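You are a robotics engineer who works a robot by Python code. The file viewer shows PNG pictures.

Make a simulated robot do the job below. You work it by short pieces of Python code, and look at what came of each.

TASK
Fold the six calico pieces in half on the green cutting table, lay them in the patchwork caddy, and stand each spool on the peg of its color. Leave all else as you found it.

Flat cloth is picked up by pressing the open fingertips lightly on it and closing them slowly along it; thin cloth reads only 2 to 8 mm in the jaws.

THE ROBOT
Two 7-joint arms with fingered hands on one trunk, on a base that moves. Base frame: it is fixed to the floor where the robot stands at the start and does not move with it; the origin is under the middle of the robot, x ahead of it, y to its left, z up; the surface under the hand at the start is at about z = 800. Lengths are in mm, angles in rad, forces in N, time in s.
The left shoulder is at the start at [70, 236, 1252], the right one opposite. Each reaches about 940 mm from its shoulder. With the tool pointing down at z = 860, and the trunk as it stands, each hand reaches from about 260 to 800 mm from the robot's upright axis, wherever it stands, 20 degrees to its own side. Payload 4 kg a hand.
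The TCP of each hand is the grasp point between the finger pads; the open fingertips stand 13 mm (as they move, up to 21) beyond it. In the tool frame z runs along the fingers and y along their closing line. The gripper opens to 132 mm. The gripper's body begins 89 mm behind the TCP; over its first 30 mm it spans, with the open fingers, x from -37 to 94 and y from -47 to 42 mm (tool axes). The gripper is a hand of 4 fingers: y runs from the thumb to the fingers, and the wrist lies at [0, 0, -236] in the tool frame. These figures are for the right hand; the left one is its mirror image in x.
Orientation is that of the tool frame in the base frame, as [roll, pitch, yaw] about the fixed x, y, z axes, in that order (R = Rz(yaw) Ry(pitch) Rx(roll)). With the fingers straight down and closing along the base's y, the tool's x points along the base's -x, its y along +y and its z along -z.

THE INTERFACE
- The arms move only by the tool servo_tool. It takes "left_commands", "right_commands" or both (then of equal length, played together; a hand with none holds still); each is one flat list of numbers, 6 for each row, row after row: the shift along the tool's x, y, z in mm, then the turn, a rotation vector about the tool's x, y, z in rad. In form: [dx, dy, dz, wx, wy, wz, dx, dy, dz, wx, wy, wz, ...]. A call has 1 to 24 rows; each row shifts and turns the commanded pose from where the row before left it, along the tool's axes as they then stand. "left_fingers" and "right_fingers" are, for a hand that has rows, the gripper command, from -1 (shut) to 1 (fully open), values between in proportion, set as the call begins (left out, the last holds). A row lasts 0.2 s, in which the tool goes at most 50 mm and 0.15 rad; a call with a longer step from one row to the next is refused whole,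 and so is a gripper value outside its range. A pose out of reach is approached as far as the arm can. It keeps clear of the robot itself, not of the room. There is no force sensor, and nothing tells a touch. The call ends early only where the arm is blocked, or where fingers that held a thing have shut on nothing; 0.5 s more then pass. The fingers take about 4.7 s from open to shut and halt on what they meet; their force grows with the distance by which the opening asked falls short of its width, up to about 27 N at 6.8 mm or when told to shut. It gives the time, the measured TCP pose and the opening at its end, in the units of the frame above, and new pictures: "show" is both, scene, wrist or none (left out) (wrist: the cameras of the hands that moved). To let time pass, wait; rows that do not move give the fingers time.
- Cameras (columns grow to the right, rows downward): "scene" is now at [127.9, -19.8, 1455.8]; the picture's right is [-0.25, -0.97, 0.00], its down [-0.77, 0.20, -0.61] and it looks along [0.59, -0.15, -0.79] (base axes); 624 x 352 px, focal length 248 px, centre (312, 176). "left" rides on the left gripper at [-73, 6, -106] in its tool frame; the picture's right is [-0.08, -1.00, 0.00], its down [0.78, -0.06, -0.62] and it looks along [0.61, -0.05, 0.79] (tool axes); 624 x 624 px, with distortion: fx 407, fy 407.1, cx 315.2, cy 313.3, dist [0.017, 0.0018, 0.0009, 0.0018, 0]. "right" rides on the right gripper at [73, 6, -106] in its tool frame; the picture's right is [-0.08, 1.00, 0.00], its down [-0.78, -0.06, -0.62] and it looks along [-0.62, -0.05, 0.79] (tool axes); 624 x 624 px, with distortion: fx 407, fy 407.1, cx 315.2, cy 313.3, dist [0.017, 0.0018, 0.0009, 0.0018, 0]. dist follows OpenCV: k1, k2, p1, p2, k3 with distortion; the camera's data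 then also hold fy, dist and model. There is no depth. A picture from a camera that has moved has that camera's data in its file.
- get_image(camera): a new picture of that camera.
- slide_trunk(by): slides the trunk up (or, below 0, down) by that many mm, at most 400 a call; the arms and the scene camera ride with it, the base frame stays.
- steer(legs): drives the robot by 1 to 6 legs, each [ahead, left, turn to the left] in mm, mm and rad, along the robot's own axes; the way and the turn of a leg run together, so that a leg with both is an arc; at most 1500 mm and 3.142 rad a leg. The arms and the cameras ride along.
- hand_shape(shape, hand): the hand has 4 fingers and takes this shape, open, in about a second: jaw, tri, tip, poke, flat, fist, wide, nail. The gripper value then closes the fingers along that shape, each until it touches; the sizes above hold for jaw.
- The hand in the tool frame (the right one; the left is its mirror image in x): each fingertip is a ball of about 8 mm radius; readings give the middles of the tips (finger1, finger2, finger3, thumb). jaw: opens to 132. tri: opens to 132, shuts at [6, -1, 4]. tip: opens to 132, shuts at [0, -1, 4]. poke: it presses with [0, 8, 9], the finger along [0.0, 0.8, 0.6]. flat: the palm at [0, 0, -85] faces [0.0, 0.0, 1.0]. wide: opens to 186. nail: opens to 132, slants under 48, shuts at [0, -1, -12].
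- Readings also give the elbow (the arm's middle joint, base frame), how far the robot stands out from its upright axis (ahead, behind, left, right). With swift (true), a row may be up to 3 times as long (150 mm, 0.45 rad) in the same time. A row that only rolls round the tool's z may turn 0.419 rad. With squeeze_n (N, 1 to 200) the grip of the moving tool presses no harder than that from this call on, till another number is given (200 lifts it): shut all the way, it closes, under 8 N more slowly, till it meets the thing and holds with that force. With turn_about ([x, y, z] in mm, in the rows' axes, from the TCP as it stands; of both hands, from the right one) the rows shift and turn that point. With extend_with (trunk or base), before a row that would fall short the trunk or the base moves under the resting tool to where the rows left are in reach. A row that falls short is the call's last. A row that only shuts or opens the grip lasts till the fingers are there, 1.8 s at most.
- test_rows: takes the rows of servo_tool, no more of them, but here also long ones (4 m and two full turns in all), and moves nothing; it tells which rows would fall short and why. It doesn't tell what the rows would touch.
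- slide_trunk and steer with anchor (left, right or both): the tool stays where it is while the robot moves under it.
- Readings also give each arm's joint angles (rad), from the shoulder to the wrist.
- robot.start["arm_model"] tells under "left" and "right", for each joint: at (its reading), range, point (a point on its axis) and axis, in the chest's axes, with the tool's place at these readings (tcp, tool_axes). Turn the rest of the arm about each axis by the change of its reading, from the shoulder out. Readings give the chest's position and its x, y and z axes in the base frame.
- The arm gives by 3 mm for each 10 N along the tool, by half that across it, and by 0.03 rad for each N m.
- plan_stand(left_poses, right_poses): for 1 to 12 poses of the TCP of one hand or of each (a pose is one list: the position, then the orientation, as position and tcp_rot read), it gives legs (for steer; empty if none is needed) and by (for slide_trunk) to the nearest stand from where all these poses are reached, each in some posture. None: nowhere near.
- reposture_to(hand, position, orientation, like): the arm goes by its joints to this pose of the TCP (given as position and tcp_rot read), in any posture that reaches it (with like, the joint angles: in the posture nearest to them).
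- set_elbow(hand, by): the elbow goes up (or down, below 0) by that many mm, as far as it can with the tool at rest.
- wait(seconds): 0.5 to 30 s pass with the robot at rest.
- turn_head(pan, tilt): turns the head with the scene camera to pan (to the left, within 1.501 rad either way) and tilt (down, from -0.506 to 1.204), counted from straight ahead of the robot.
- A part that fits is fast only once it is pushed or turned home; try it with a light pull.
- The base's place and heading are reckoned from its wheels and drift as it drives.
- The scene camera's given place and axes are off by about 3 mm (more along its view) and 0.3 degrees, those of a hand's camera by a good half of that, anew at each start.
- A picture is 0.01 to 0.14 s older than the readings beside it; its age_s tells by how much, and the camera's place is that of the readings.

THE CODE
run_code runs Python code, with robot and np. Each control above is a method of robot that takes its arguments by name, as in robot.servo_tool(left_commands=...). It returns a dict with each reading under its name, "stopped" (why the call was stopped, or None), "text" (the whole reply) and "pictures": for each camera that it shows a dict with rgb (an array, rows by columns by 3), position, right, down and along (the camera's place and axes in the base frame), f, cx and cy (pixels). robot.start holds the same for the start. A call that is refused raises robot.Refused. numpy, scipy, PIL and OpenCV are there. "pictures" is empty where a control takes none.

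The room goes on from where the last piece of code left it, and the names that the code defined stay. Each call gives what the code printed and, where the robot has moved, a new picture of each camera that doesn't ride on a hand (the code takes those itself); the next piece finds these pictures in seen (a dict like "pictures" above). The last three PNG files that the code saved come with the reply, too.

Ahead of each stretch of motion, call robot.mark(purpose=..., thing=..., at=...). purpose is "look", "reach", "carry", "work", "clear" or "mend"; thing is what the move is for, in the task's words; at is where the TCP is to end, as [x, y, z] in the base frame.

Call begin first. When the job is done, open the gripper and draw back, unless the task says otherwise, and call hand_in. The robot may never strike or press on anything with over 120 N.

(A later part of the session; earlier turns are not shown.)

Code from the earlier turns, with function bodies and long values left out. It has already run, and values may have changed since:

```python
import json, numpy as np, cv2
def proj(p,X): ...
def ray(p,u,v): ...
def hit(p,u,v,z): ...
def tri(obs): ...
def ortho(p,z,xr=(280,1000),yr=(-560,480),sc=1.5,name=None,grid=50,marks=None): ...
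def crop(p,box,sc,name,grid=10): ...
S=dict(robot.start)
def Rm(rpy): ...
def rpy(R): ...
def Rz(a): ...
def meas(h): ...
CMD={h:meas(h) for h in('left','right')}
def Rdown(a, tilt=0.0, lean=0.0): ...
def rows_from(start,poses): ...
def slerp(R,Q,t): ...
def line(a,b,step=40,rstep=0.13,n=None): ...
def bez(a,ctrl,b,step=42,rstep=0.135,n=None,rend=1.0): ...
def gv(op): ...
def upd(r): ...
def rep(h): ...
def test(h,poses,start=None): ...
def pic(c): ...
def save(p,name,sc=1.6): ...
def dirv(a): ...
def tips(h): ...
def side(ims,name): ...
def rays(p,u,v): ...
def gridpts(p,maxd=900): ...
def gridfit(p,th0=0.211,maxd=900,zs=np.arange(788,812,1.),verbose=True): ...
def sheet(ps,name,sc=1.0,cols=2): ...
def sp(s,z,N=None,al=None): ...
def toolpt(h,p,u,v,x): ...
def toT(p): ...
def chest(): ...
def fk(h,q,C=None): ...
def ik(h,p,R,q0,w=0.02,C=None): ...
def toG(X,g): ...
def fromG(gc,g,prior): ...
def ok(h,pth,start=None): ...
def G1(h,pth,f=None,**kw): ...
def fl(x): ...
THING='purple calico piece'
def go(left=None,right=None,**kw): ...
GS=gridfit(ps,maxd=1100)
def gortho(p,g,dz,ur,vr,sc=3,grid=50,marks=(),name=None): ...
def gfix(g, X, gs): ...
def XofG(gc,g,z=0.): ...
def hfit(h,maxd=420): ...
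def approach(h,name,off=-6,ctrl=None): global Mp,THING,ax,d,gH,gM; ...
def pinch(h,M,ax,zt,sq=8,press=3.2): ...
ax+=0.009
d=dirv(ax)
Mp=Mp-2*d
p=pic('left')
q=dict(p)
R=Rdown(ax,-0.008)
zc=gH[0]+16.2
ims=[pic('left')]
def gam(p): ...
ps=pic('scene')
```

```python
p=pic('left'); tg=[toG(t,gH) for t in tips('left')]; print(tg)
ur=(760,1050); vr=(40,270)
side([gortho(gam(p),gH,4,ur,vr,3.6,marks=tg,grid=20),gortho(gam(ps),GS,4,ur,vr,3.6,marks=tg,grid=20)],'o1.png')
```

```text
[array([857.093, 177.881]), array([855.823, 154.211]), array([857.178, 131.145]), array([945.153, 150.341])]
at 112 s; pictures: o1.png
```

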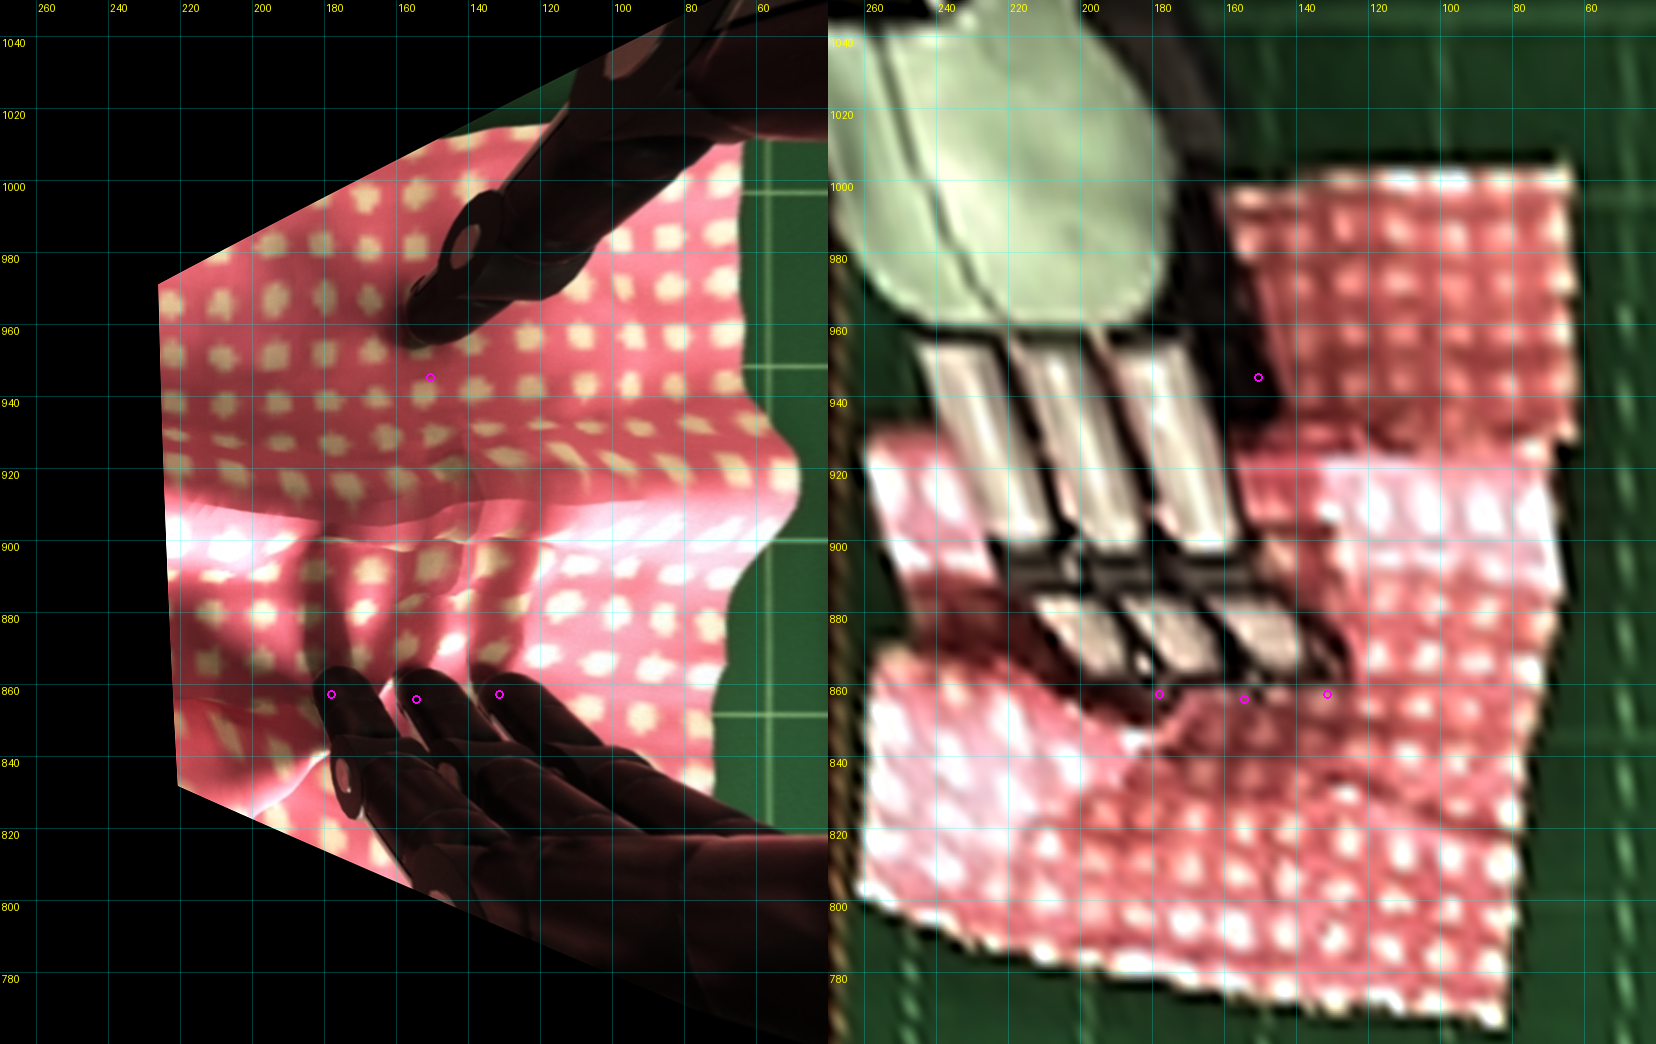

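```python
Mp=XofG((885.5,152),gH); R=Rdown(ax,-0.015)
c0=CMD['left'][0].copy(); c0[2]=0
robot.mark(purpose='mend',thing=THING,at=fl(Mp+[0,0,zc-3]))
G1('left',[(c0+[0,0,zc+8],R),(c0+[0,0,zc+14],R)],quiet=True)
G1('left',[((c0+Mp)/2+[0,0,zc+16],R),(Mp+[0,0,zc+14],R),(Mp+[0,0,zc+7],R),(Mp+[0,0,zc+1],R),(Mp+[0,0,zc-3],R)],68)
ims=[pic('left')]
robot.mark(purpose='work',thing=THING,at=fl(Mp+[0,0,zc]))
for op in (52,38):
    go(left=[(Mp+[0,0,zc-3],R)],lf=op); ims.append(pic('left'))
sheet([gam(i) for i in ims],'left.png',0.95,3)
```

```text
left t 114.7 pos [832.1 376.3 812. ] err [ 0.5 -0.1  2.7] roterr [ 0.001 -0.003 -0.002] open 66.8 stopped None
   tips [[-23.1, 42.3, 4.5], [0.4, 40.9, 4.8], [22.8, 42.0, 4.2], [0.2, -42.9, 3.9]] q [1.62, 0.552, -2.187, 1.103, -1.056, 0.298, -0.988]
left t 116.4 pos [830.8 376.3 811.1] err [-0.8 -0.1  1.8] roterr [-0.001  0.003 -0.   ] open 35.2 stopped None
   tips [[-23.5, 29.9, 3.8], [0.6, 22.5, 3.4], [23.3, 22.1, 4.0], [0.4, -19.3, 0.3]] q [1.618, 0.548, -2.189, 1.1, -1.059, 0.302, -0.988]
left t 117.5 pos [831.  375.9 812.2] err [-0.6 -0.5  2.9] roterr [ 0.002  0.001 -0.   ] open 39.5 stopped None
   tips [[-23.5, 28.4, 5.1], [0.2, 26.8, 5.2], [23.2, 26.9, 4.1], [-0.7, -28.2, 2.6]] q [1.62, 0.55, -2.189, 1.101, -1.059, 0.3, -0.988]
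at 117 s; pictures: scene, left.png
```

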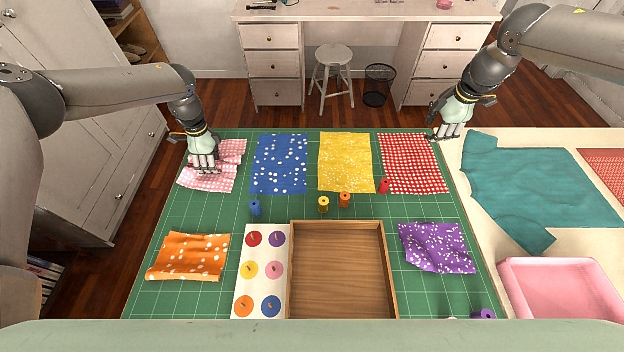

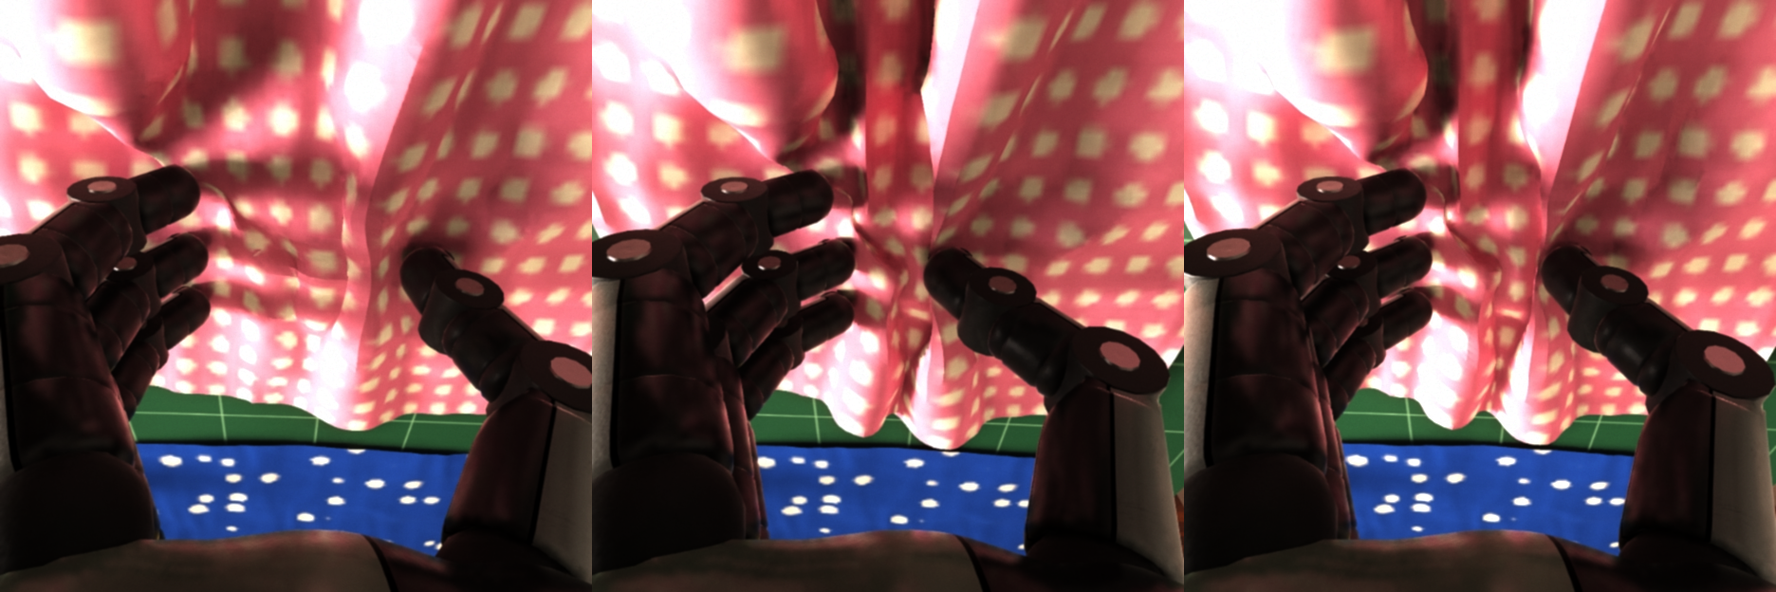

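```python
p=pic('left'); save(gam(p),'left.png',2)
ps=pic('scene'); crop(ps,(165,110,265,200),9,'scene.png')
```

```text
at 117 s; pictures: left.png, scene.png
```

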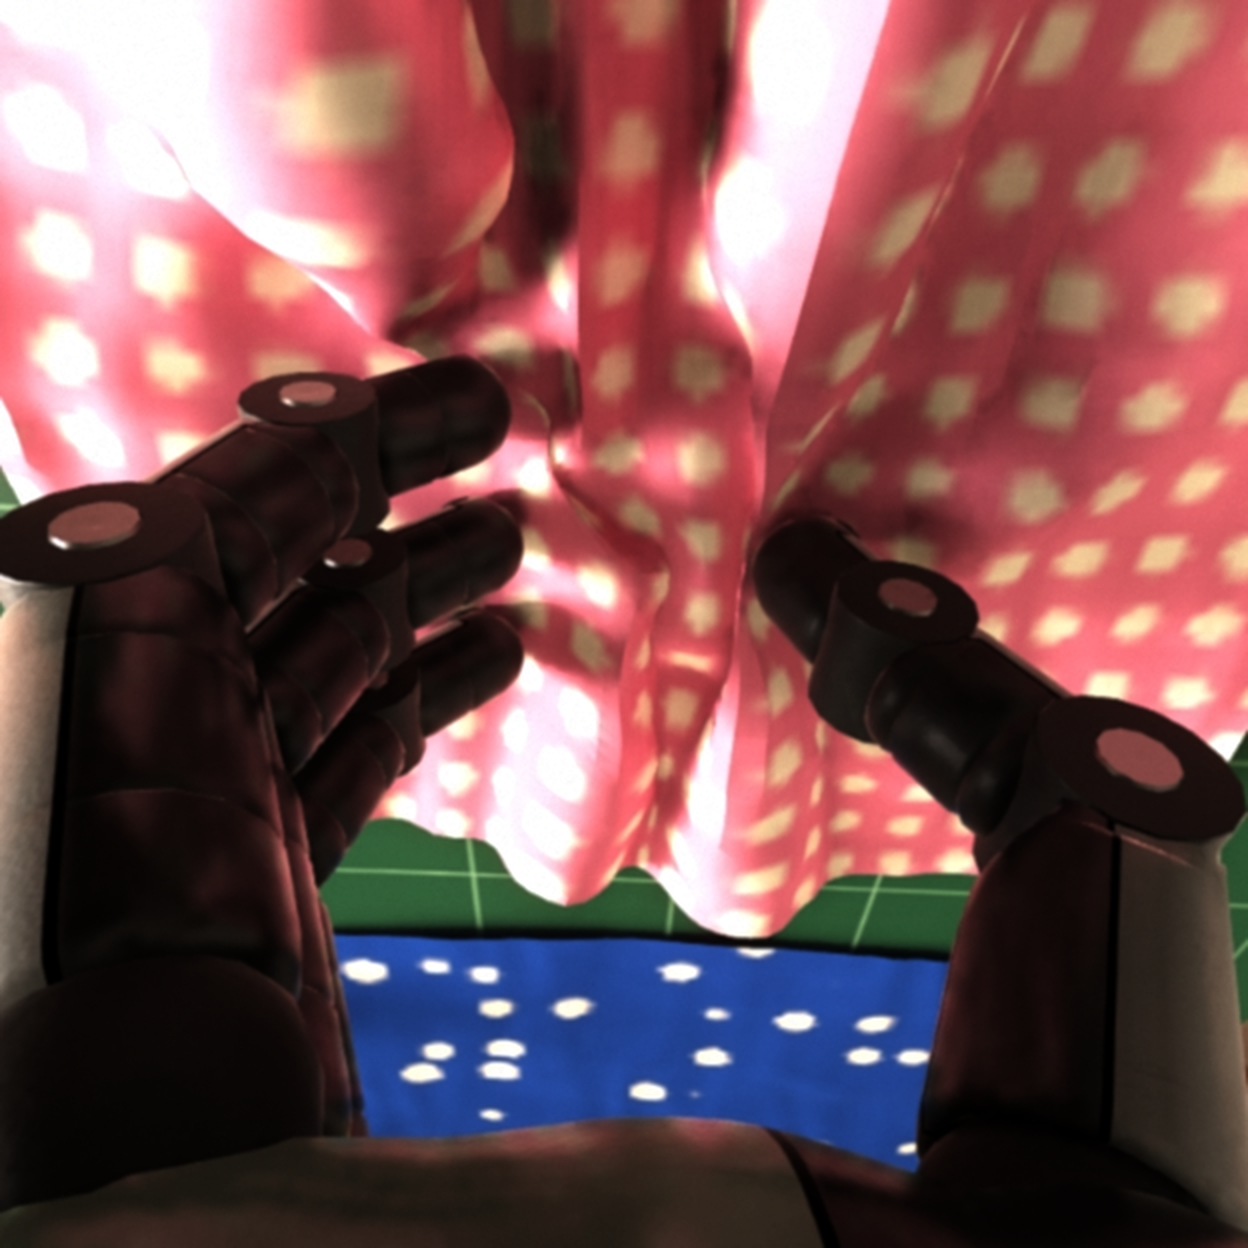

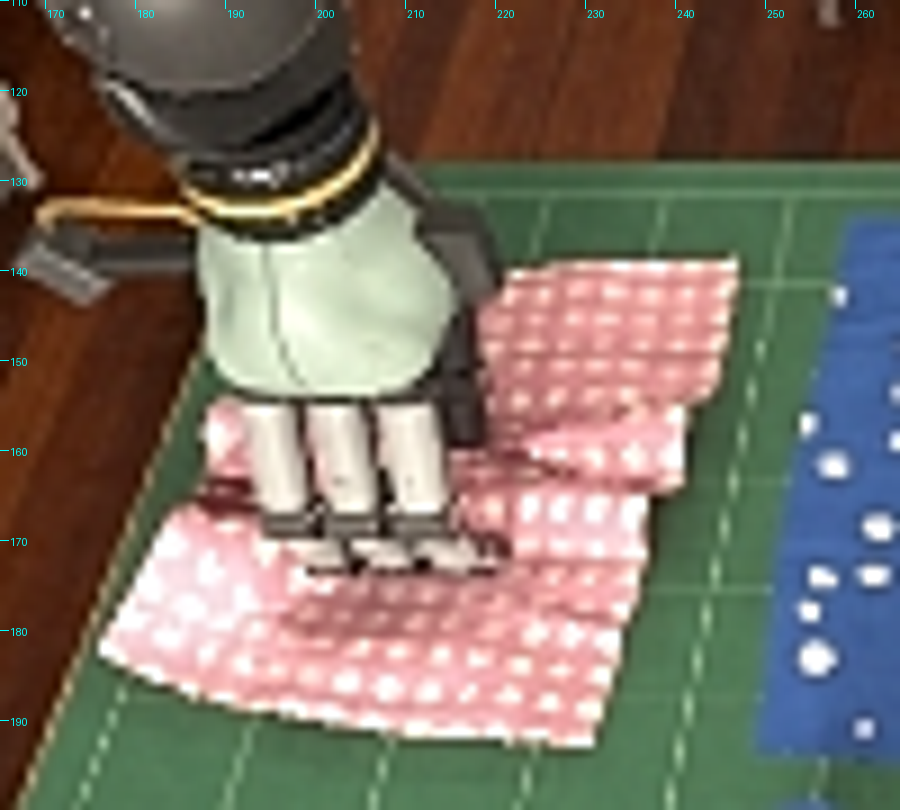

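```python
robot.mark(purpose='mend',thing=THING,at=fl(Mp+[0,0,zc-3]))
go(left=[(Mp+[0,0,zc-3],R)]*3,lf=72)
p=pic('left'); tg=[toG(t,gH) for t in tips('left')]; print(tg)
ps=pic('scene')
side([gortho(gam(p),gH,4,ur,vr,3.6,marks=tg,grid=20),gortho(gam(ps),GS,4,ur,vr,3.6,marks=tg,grid=20)],'o1.png'); save(gam(p),'left.png',1.5)
```

```text
left t 119.2 pos [831.5 375.5 811.6] err [-0.1 -0.9  2.3] roterr [-0.002 -0.002 -0.001] open 57.5 stopped None
   tips [[-22.9, 45.6, 4.7], [-0.1, 36.5, 3.8], [23.3, 37.5, 3.9], [0.1, -32.6, 1.8]] q [1.62, 0.552, -2.187, 1.103, -1.056, 0.3, -0.988]
[array([840.466, 175.718]), array([848.714, 152.593]), array([846.833, 129.247]), array([917.778, 149.796])]
at 119 s; pictures: scene, o1.png, left.png
```

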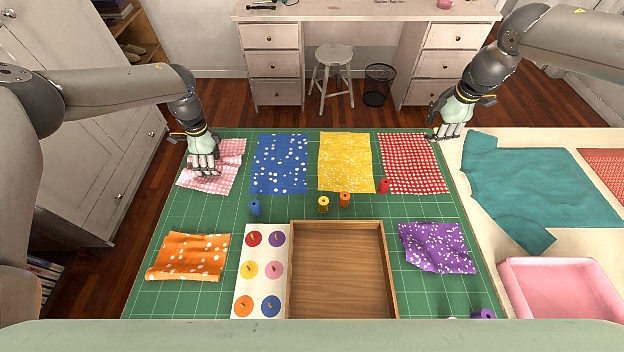

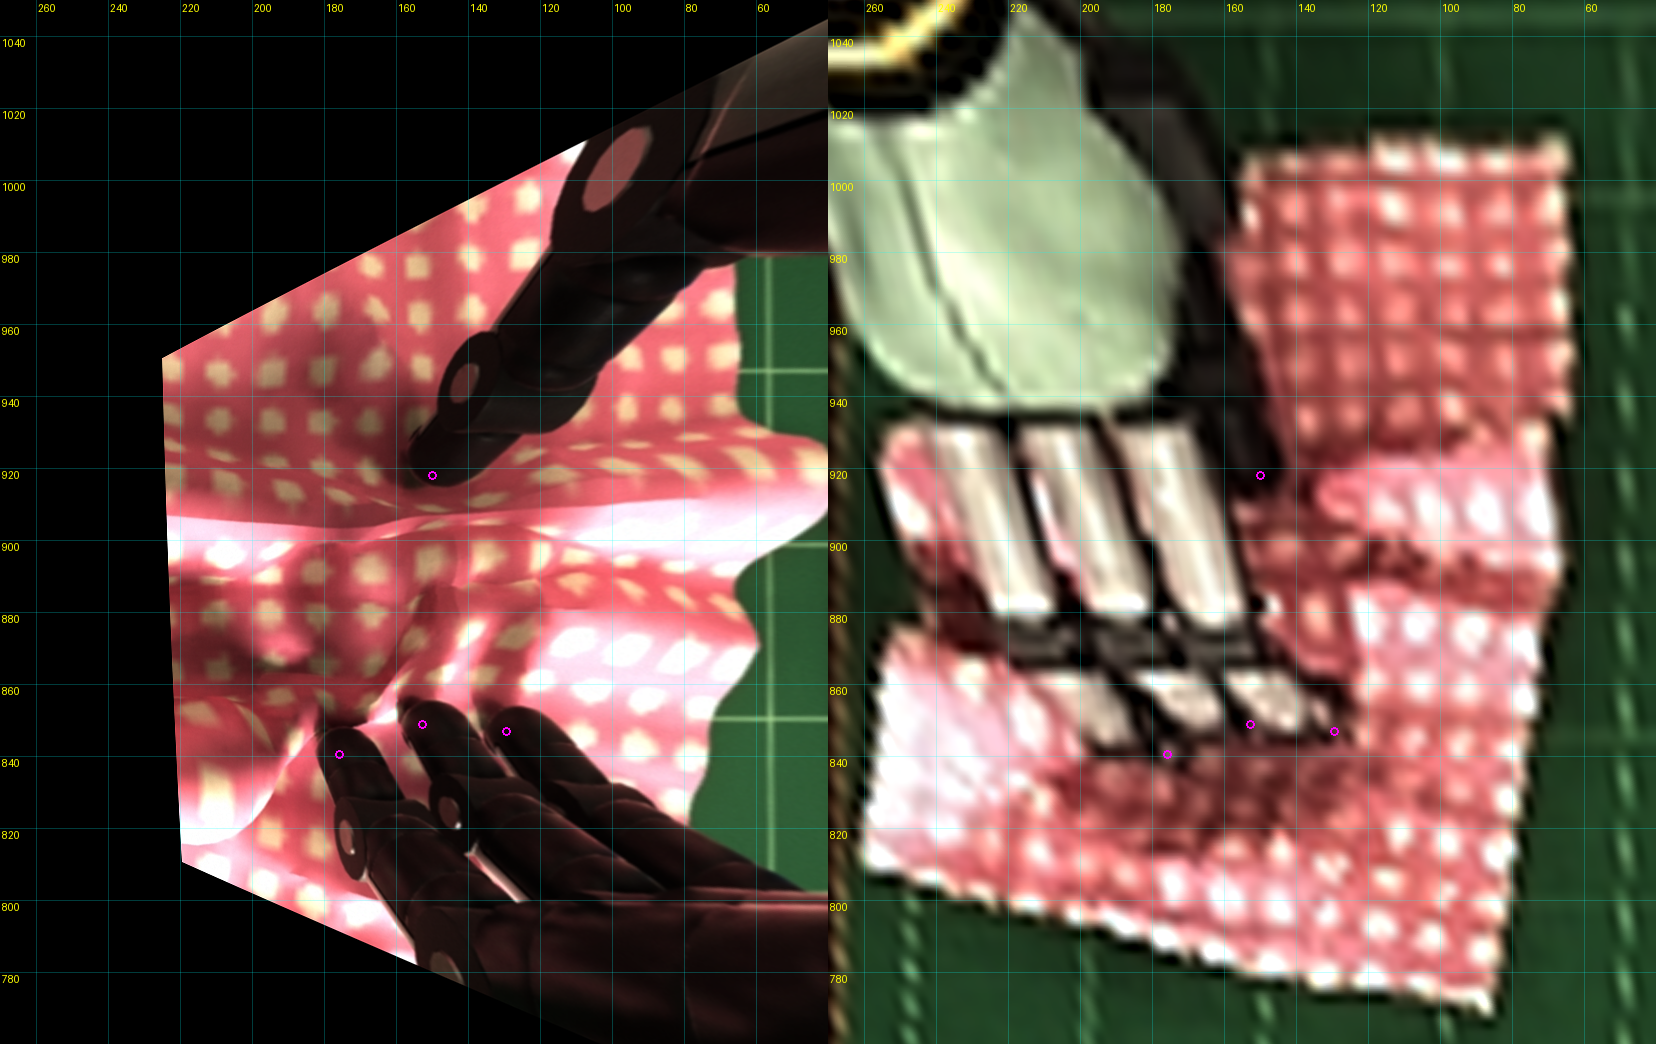

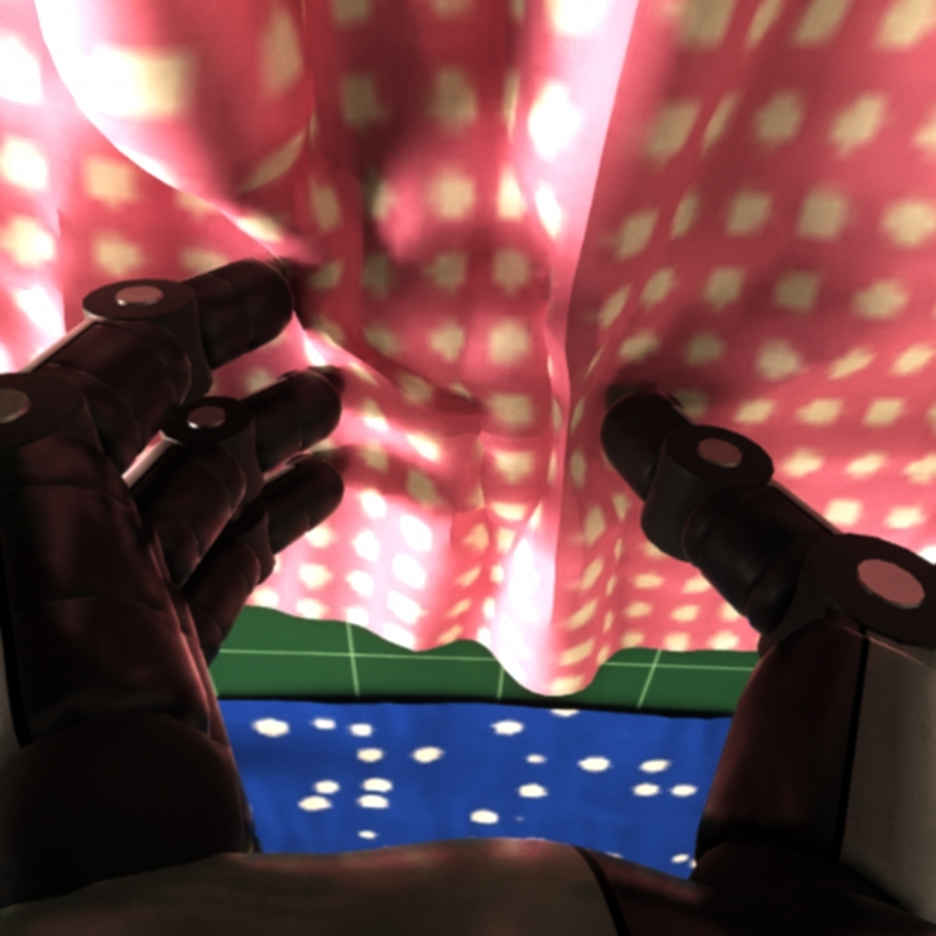

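```python
Mp=XofG((901.5,152),gH); R=Rdown(ax,-0.012)
c0=CMD['left'][0].copy(); c0[2]=0
robot.mark(purpose='mend',thing=THING,at=fl(Mp+[0,0,zc-3]))
G1('left',[(c0+[0,0,zc+8],R),(c0+[0,0,zc+16],R)],quiet=True)
G1('left',[((c0+Mp)/2+[0,0,zc+19],R),(Mp+[0,0,zc+19],R),(Mp+[0,0,zc+18],R),(Mp+[0,0,zc+16],R),(Mp+[0,0,zc+12],R),(Mp+[0,0,zc+6],R),(Mp+[0,0,zc+1],R),(Mp+[0,0,zc-3],R)],33)
ims=[pic('left')]
robot.mark(purpose='work',thing=THING,at=fl(Mp+[0,0,zc]))
go(left=[(Mp+[0,0,zc-3],R)],lf=16); ims.append(pic('left'))
sheet([gam(i) for i in ims],'left.png',1.4,2)
```

```text
STOPPED stopped in row 2 (left hand): the held thing left the tool; the commanded pose is now the measured one
time: 120.2
left_position: [831.8, 376.5, 828.8]
left_tcp_rot: [3.129, 0.0, -1.372]
left_opening: 50.5
left_shape: jaw
left_fingertips: [[-22.4, 35.4, 5.1], [0.0, 33.3, 5.1], [22.9, 34.1, 4.8], [0.0, -34.3, 4.0]]
left_joint angles: [1.655, 0.567, -2.178, 1.136, -1.084, 0.297, -0.983]
left_elbow: [568.2, 386.2, 1261.0]
right_position: [997.2, -278.6, 957.6]
right_tcp_rot: [-2.883, -0.002, -1.18]
right_opening: 28.8
right_shape: jaw
right_fingertips: [[22.7, 22.8, 5.2], [0.0, 21.9, 6.7], [-23.1, 21.9, 5.0], [0.7, -23.4, 3.5]]
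right_joint angles: [1.864, 0.866, -2.005, 1.522, -1.14, 0.072, -1.066]
right_elbow: [703.0, -488.1, 1312.0]
left joints allow a turn about the tool's z of: [2.094, -4.189]
trunk travel left (down, up): [-733.0, 207.0]
robot x, y, heading: [292.9, -91.2, 0.228]
stands out: [710.0, 290.0, 480.0, 560.0]
chest position: [296.6, -88.5, 1252.9]
chest axes: [[0.9739, 0.2271, -0.0041], [-0.2271, 0.9739, 0.0003], [0.0041, 0.0007, 1.0]]
head pan, tilt: [0.0, 0.949]
stopped in row 2 (left hand): the held thing left the tool; the commanded pose is now the measured one
left t 122.2 pos [847.2 380.3 812.3] err [0.1 0.2 3. ] roterr [0.002 0.001 0.002] open 33.5 stopped None
   tips [[-22.8, 25.5, 4.3], [0.4, 24.7, 4.8], [23.5, 24.5, 4.9], [-0.6, -26.2, 2.6]] q [1.602, 0.499, -2.194, 0.995, -1.063, 0.344, -1.025]
left t 123.7 pos [847.8 380.2 810.3] err [0.7 0.1 1. ] roterr [ 0.     0.003 -0.   ] open 13.0 stopped None
   tips [[-23.1, 9.7, 3.1], [-0.5, 10.8, 3.3], [23.5, 8.1, 2.6], [0.1, -5.0, -1.5]] q [1.599, 0.497, -2.196, 0.993, -1.061, 0.344, -1.025]
at 124 s; pictures: scene, left.png
```

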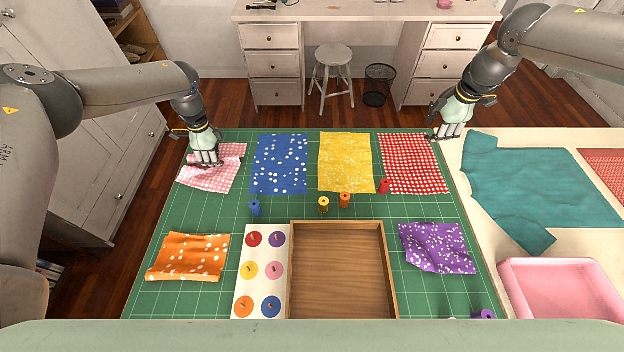

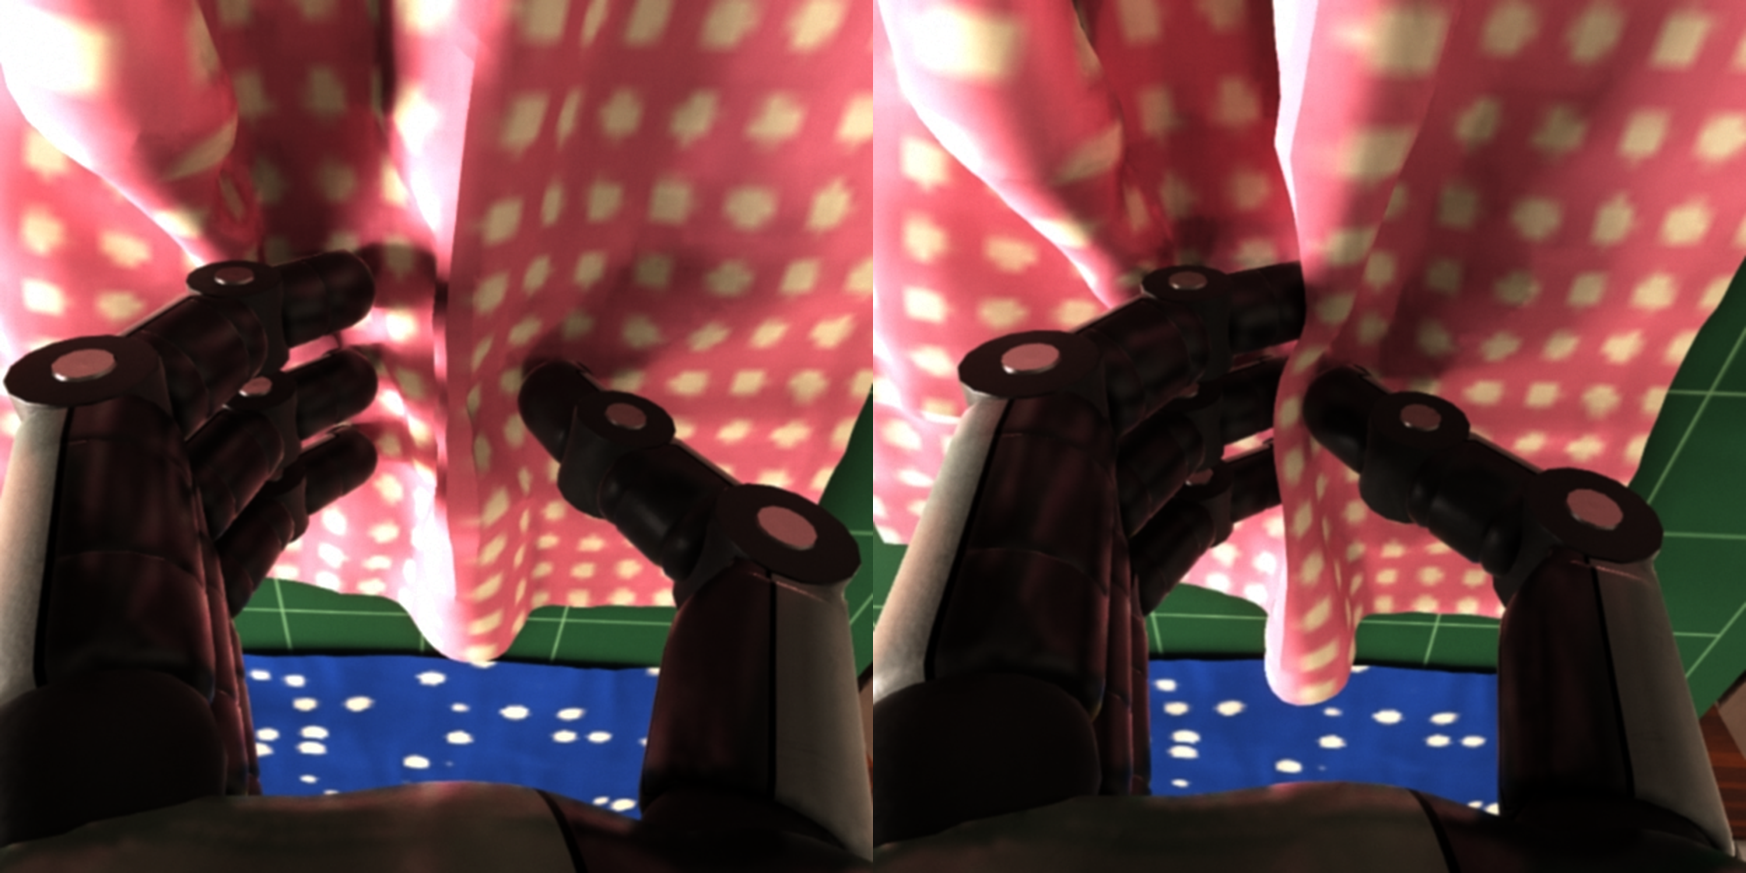

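```python
go(left=[(Mp+[0,0,zc+z],R) for z in (-2.5,-1.5,-0.5,0,0.3)],lf=0,squeeze_n=8)
ax=GS[1]; d=dirv(ax)
def lift(h,M,top,ax0,ax):
    M=np.array([M[0],M[1],0.])
    pth=[(M+[0,0,822],Rdown(ax0))]; pth+=bez(pth[-1],[M+[0,0,top[2]-25]],(top,Rdown(ax)),n=8)
    G1(h,pth)
top=XofG((995,150),gH,955)
robot.mark(purpose='work',thing=THING,at=fl(top))
lift('left',Mp,top,0.2,ax)
p=pic('left'); save(gam(p),'left.png',1.5)
ps=pic('scene'); crop(ps,(150,70,280,200),7,'scene.png')
```

```text
left t 125.7 pos [847.4 380.  812.8] err [ 0.3 -0.1  0.2] roterr [-0.     0.001 -0.   ] open 6.0 stopped None
   tips [[-22.3, 8.3, 4.1], [0.0, 9.3, 4.7], [23.0, 8.6, 3.5], [0.1, -7.1, 0.7]] q [1.604, 0.501, -2.192, 1.004, -1.065, 0.34, -1.023]
left hand would fall short: row 9 (row 9: joint 3 at its end (1 is at the shoulder); short by 21.0 mm and 0.0 rad; another posture of the arm reaches the last pose; with extend_with the robot looks for a place from which the rows are in reach)
left fingertips at the last pose, as now bent (base frame): [[925.0, 421.0, 951.0], [929.0, 398.0, 950.0], [936.0, 376.0, 951.0], [945.0, 402.0, 954.0]]
Traceback (most recent call last):
  File "code56", line 10, in <module>
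    lift('left',Mp,top,0.2,ax)
    ~~~~^^^^^^^^^^^^^^^^^^^^^^
  File "code56", line 7, in lift
    G1(h,pth)
    ~~^^^^^^^
  File "code34", line 13, in G1
    if not ok(h,pth): raise RuntimeError('out of reach')
                      ^^^^^^^^^^^^^^^^^^^^^^^^^^^^^^^^^^
RuntimeError: out of reach
at 126 s; pictures: scene
```

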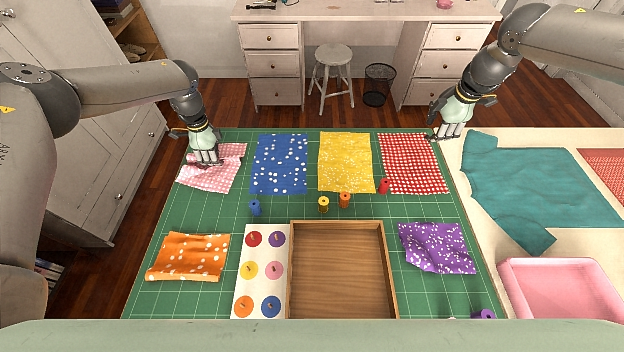

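```python
def lift(h,M,top,ax0,ax,tilt=0.08):
    M=np.array([M[0],M[1],0.])
    pth=[(M+[0,0,822],Rdown(ax0))]; pth+=bez(pth[-1],[M+[0,0,top[2]-25]],(top,Rdown(ax,tilt)),n=8)
    G1(h,pth)
top=XofG((982,150),gH,952)
robot.mark(purpose='work',thing=THING,at=fl(top))
lift('left',Mp,top,0.2,ax)
p=pic('left'); save(gam(p),'left.png',1.5)
ps=pic('scene'); crop(ps,(150,70,280,200),7,'scene.png')
```

```text
left t 128.8 pos [925.9 397.2 952.4] err [0.  0.2 0.4] roterr [ 0.    -0.001 -0.001] open 3.5 stopped None
   tips [[-22.2, 5.6, 4.1], [0.0, 9.3, 4.7], [22.5, 7.4, 3.8], [0.5, -7.3, 2.3]] q [1.759, 0.323, -2.255, 0.658, -1.22, 0.567, -1.171]
at 129 s; pictures: scene, left.png, scene.png
```

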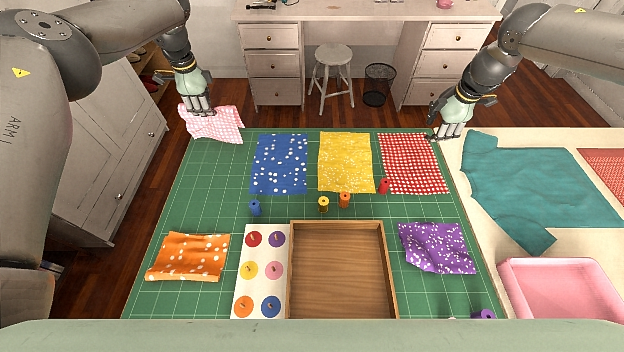

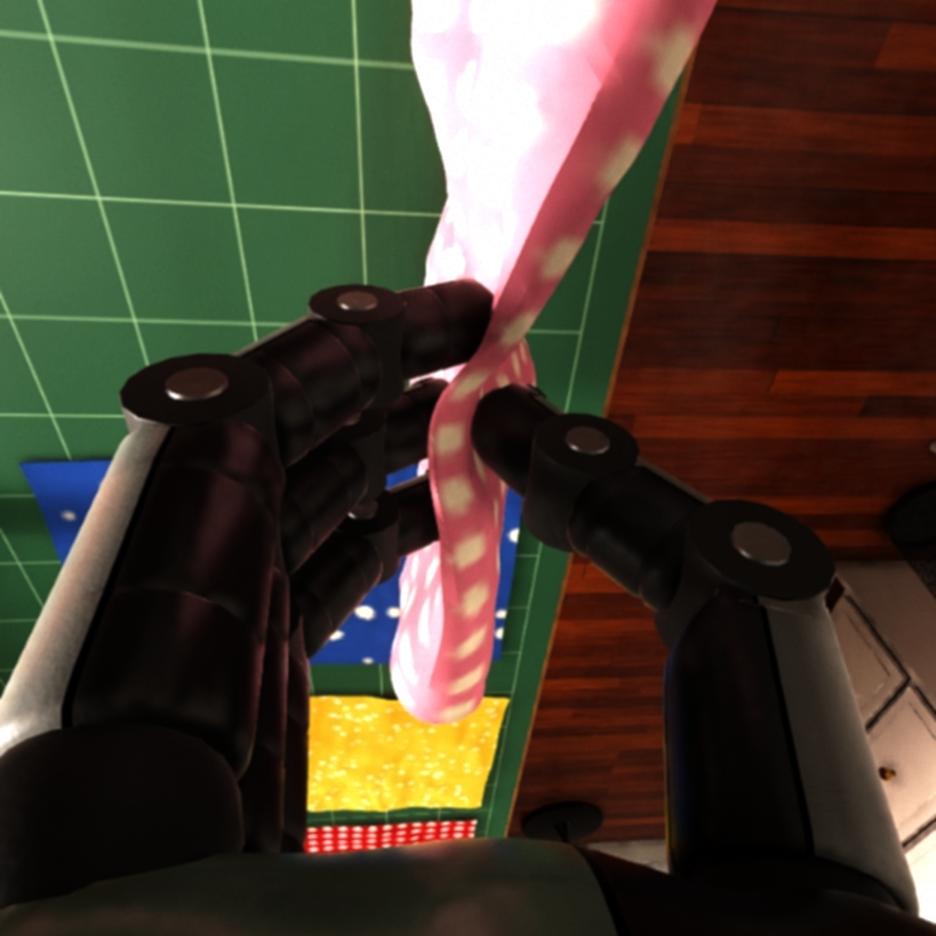

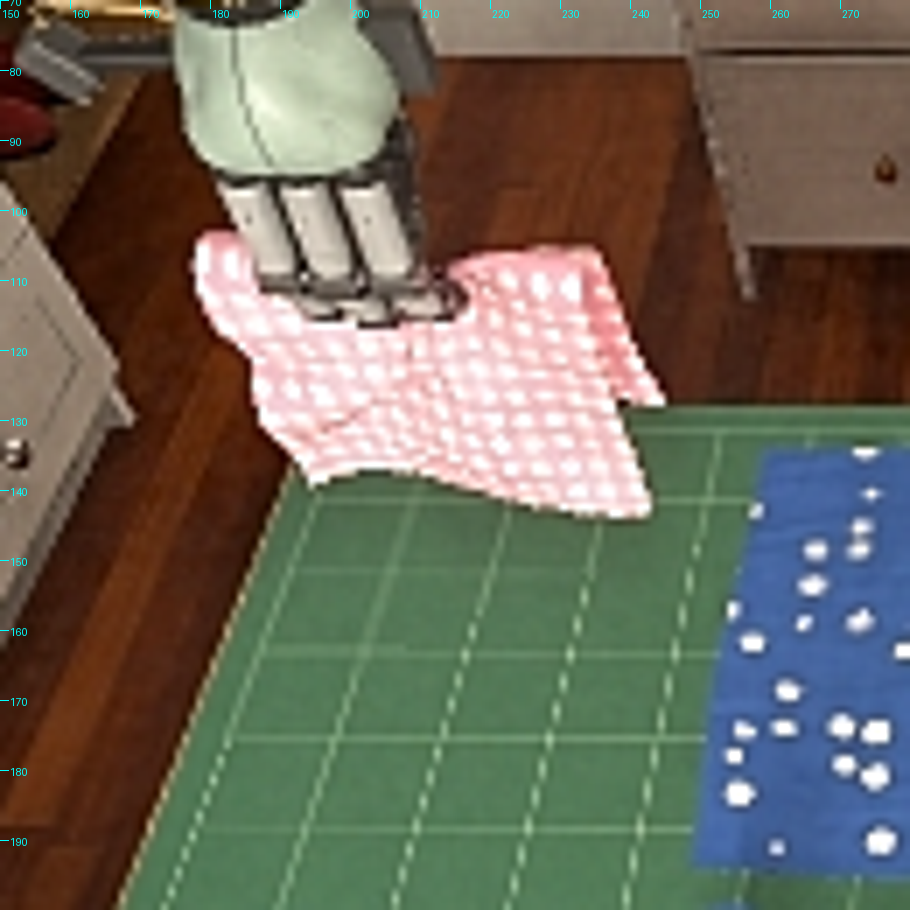

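```python
def laypath(top,ax,L=165,zend=823,tend=0.72,t0=0.08):
    t=np.array([top[0],top[1],0.]); d=dirv(ax)
    S_=np.array([10,22,38,56,74,92,110,127,143,156,165])/165*L
    Z=zend+(top[2]-zend)*np.array([107,95,83,71,59,46,33,21,10,3,0])/119
    T=t0+(tend-t0)*np.array([0,.02,.06,.14,.26,.40,.56,.72,.86,.96,1])
    return [(t-s*d+[0,0,z],Rdown(ax,tt)) for s,z,tt in zip(S_,Z,T)]
def release(h,ax,tend=0.72,back=38,up=110):
    e0=CMD[h][0].copy(); R=CMD[h][1]; d=dirv(ax); k=back/38
    robot.mark(purpose='clear',thing=THING,at=fl(e0-back*d+[0,0,up]))
    pth=[(e0+[0,0,4],R),(e0-2*d+[0,0,7],R),(e0-12*k*d+[0,0,8],R),(e0-26*k*d+[0,0,11],R),(e0-38*k*d+[0,0,20],R),(e0-42*k*d+[0,0,45],Rdown(ax,tend-.13)),(e0-38*k*d+[0,0,(45+up)/2],Rdown(ax,tend-.26)),(e0-28*k*d+[0,0,up],Rdown(ax,tend-.39))]
    G1(h,pth,28)
lay=laypath(top,ax,L=168)
robot.mark(purpose='work',thing=THING,at=fl(lay[-1][0]))
G1('left',lay); print(S['left_elbow'])
p=pic('left'); save(gam(p),'left.png',1.3)
ps=pic('scene'); gortho(gam(ps),GS,4,(720,1050),(20,280),3,name='o1.png')
```

```text
left t 132.5 pos [762.1 360.  823.3] err [-0.1  0.8  0.3] roterr [ 0.002 -0.     0.002] open 3.5 stopped None
   tips [[-22.2, 5.6, 4.1], [0.0, 9.3, 4.7], [22.5, 7.4, 3.8], [0.5, -7.3, 2.3]] q [1.463, 1.197, -2.138, 2.028, -0.265, -0.719, -1.194]
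[380.1, 495.1, 1220.0]
at 133 s; pictures: scene, left.png, o1.png
```

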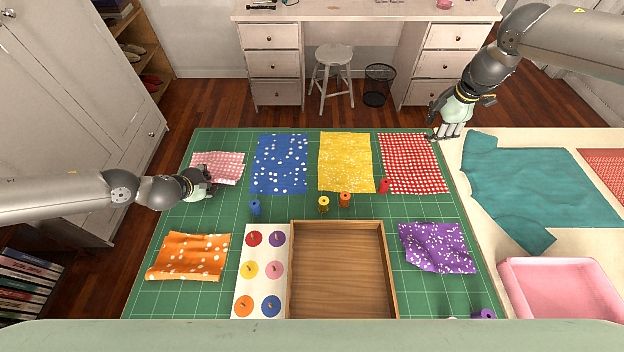

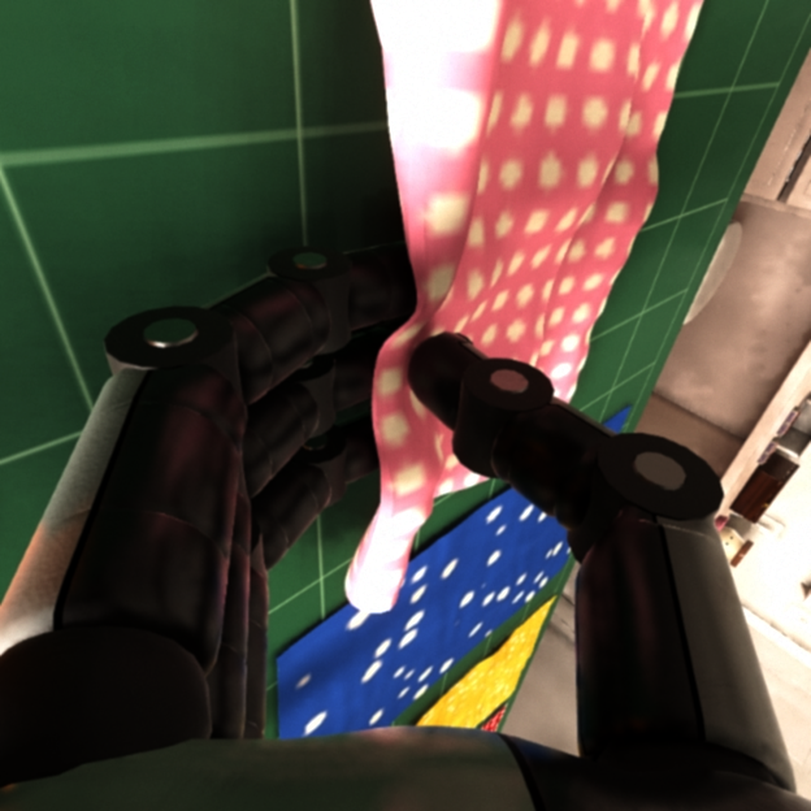

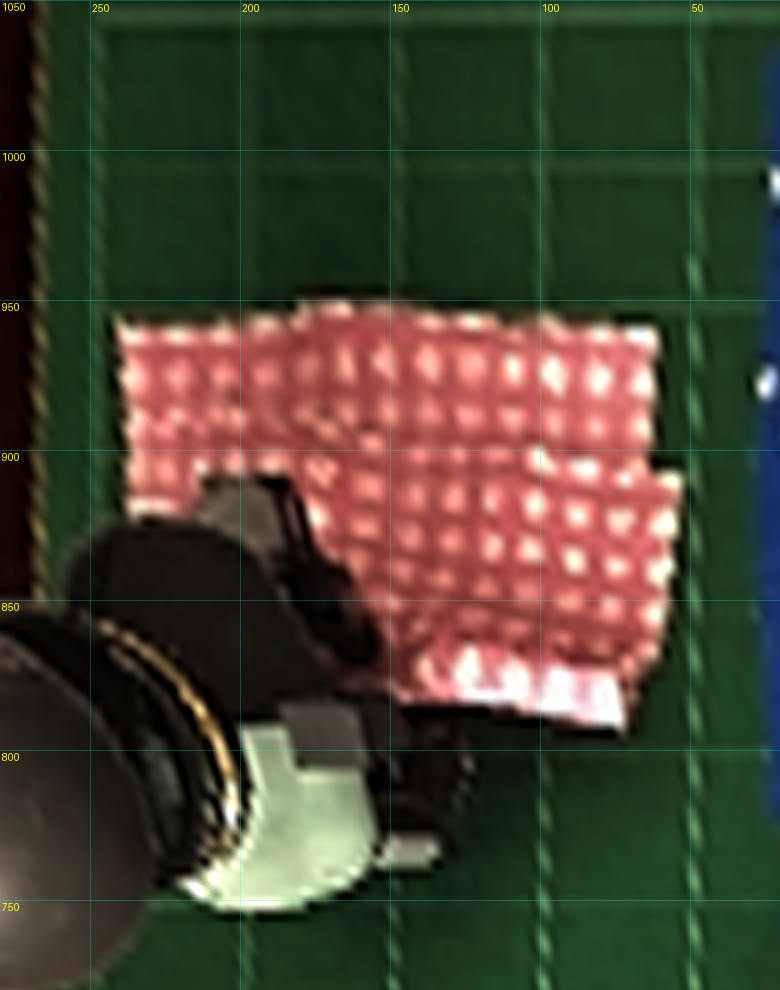

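```python
e0=CMD['left'][0].copy(); R=CMD['left'][1]
robot.mark(purpose='clear',thing=THING,at=fl(e0-38*d+[0,0,20]))
pth=[(e0+[0,0,4],R),(e0-2*d+[0,0,7],R),(e0-12*d+[0,0,8],R),(e0-26*d+[0,0,11],R),(e0-36*d+[0,0,20],R)]
c1=XofG((897,142),gH)
pth+=bez(pth[-1],[e0-40*d+[0,0,55],c1+[0,0,885]],(c1+[0,0,850],Rdown(ax,0.2)),n=6)
G1('left',pth,28); print(S['left_elbow'])
p,gH=hfit('left'); tg=[toG(t,gH) for t in tips('left')]; print(tg)
ps=pic('scene')
side([gortho(gam(p),gH,5,(760,1000),(30,270),3.4,marks=tg,grid=20),gortho(gam(ps),GS,5,(760,1000),(30,270),3.4,marks=tg,grid=20)],'o1.png')
```

```text
left t 135.2 pos [845.2 369.5 850.2] err [0.1 0.1 0.2] roterr [0.002 0.004 0.   ] open 27.2 stopped None
   tips [[-23.4, 22.0, 5.0], [1.1, 21.6, 5.0], [22.9, 22.2, 4.3], [-0.7, -22.4, 4.5]] q [1.634, 0.747, -1.988, 1.4, -1.051, -0.021, -0.904]
[524.8, 427.1, 1257.0]
n 2841 z,th,u0,v0 [797.359   0.234  10.803  22.621] med res 0.39
[array([876.549, 164.689]), array([876.773, 140.187]), array([875.898, 118.391]), array([919.839, 141.663])]
at 135 s; pictures: scene, o1.png
```

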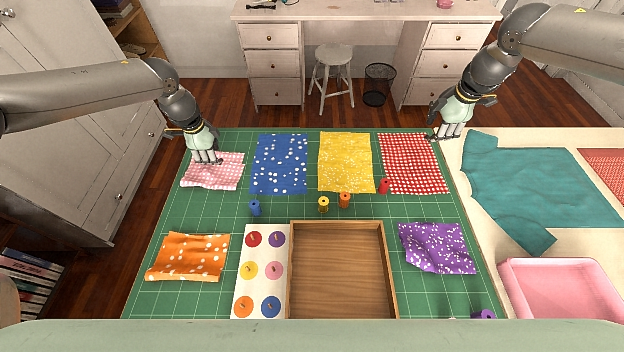

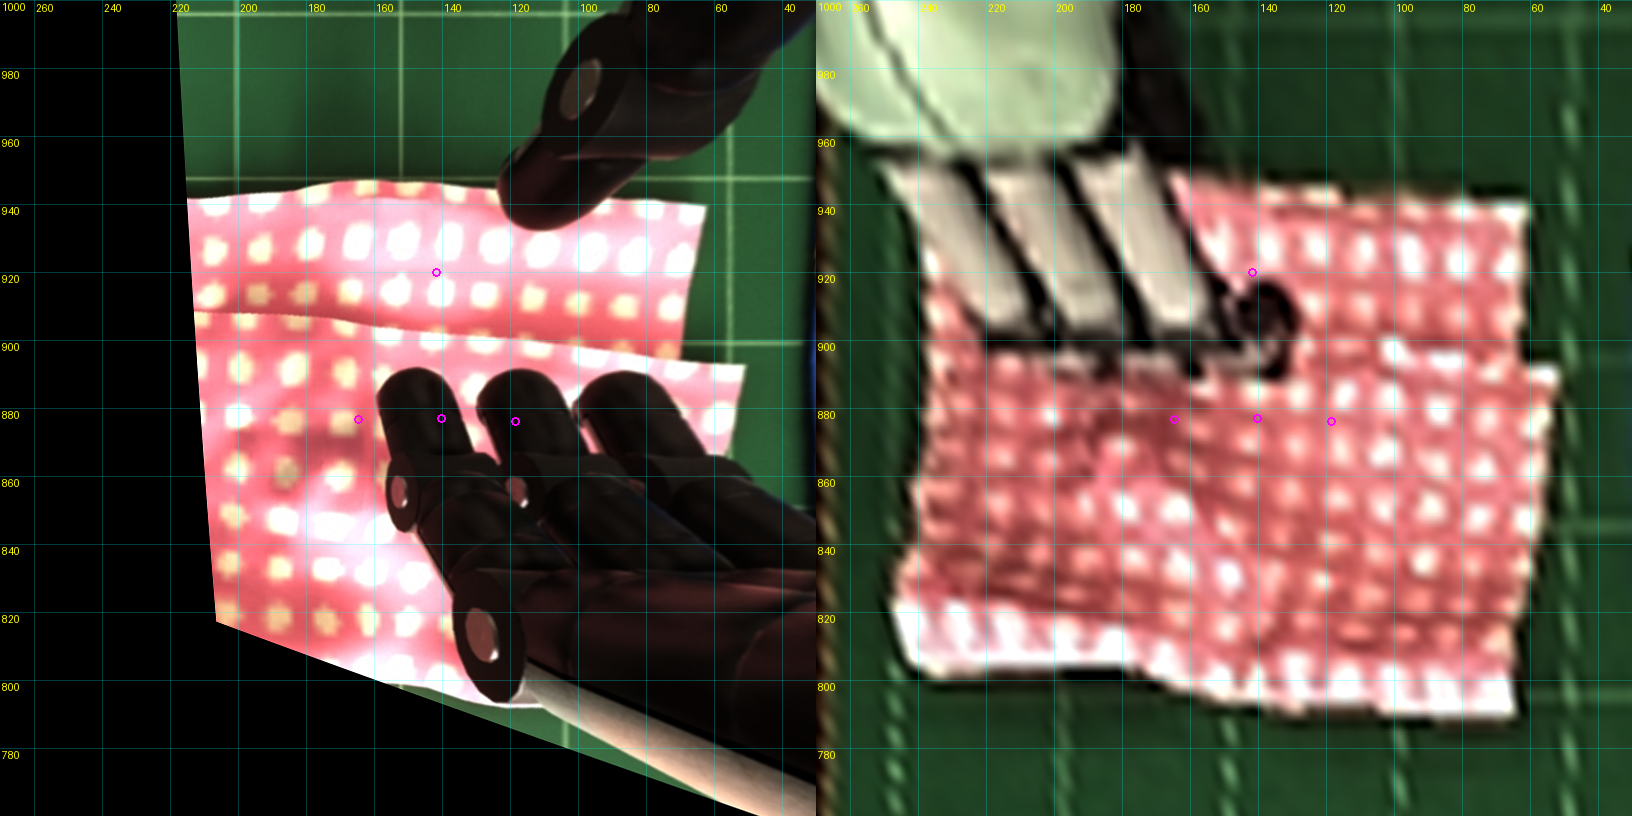

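```python
c1=CMD['left'][0].copy(); c1[2]=0; zz=gH[0]+19.8; l=dirv(ax+np.pi/2)
robot.mark(purpose='work',thing=THING,at=fl(c1+48*d+[0,0,zz]))
pth=[(c1+[0,0,z],Rdown(ax,0.2)) for z in (833,822,zz)]+[(c1+k*d+k/12*l+[0,0,zz],Rdown(ax+0.07*k/48,0.2)) for k in (5,14,24,34,43,48)]
G1('left',pth)
p=pic('left'); tg=[toG(t,gH) for t in tips('left')]
ps=pic('scene')
side([gortho(gam(p),gH,5,(760,1000),(30,270),3.4,marks=tg,grid=20),gortho(gam(ps),GS,5,(760,1000),(30,270),3.4,marks=tg,grid=20)],'o1.png')
```

```text
left t 137.5 pos [890.5 383.4 817.5] err [-0.4 -0.6  0.3] roterr [-0.003  0.004  0.   ] open 27.2 stopped None
   tips [[-23.4, 22.0, 5.0], [1.1, 21.6, 5.0], [22.9, 22.2, 4.3], [-0.7, -22.4, 4.5]] q [1.538, 0.588, -1.988, 1.077, -1.004, 0.065, -0.953]
at 137 s; pictures: scene, o1.png
```

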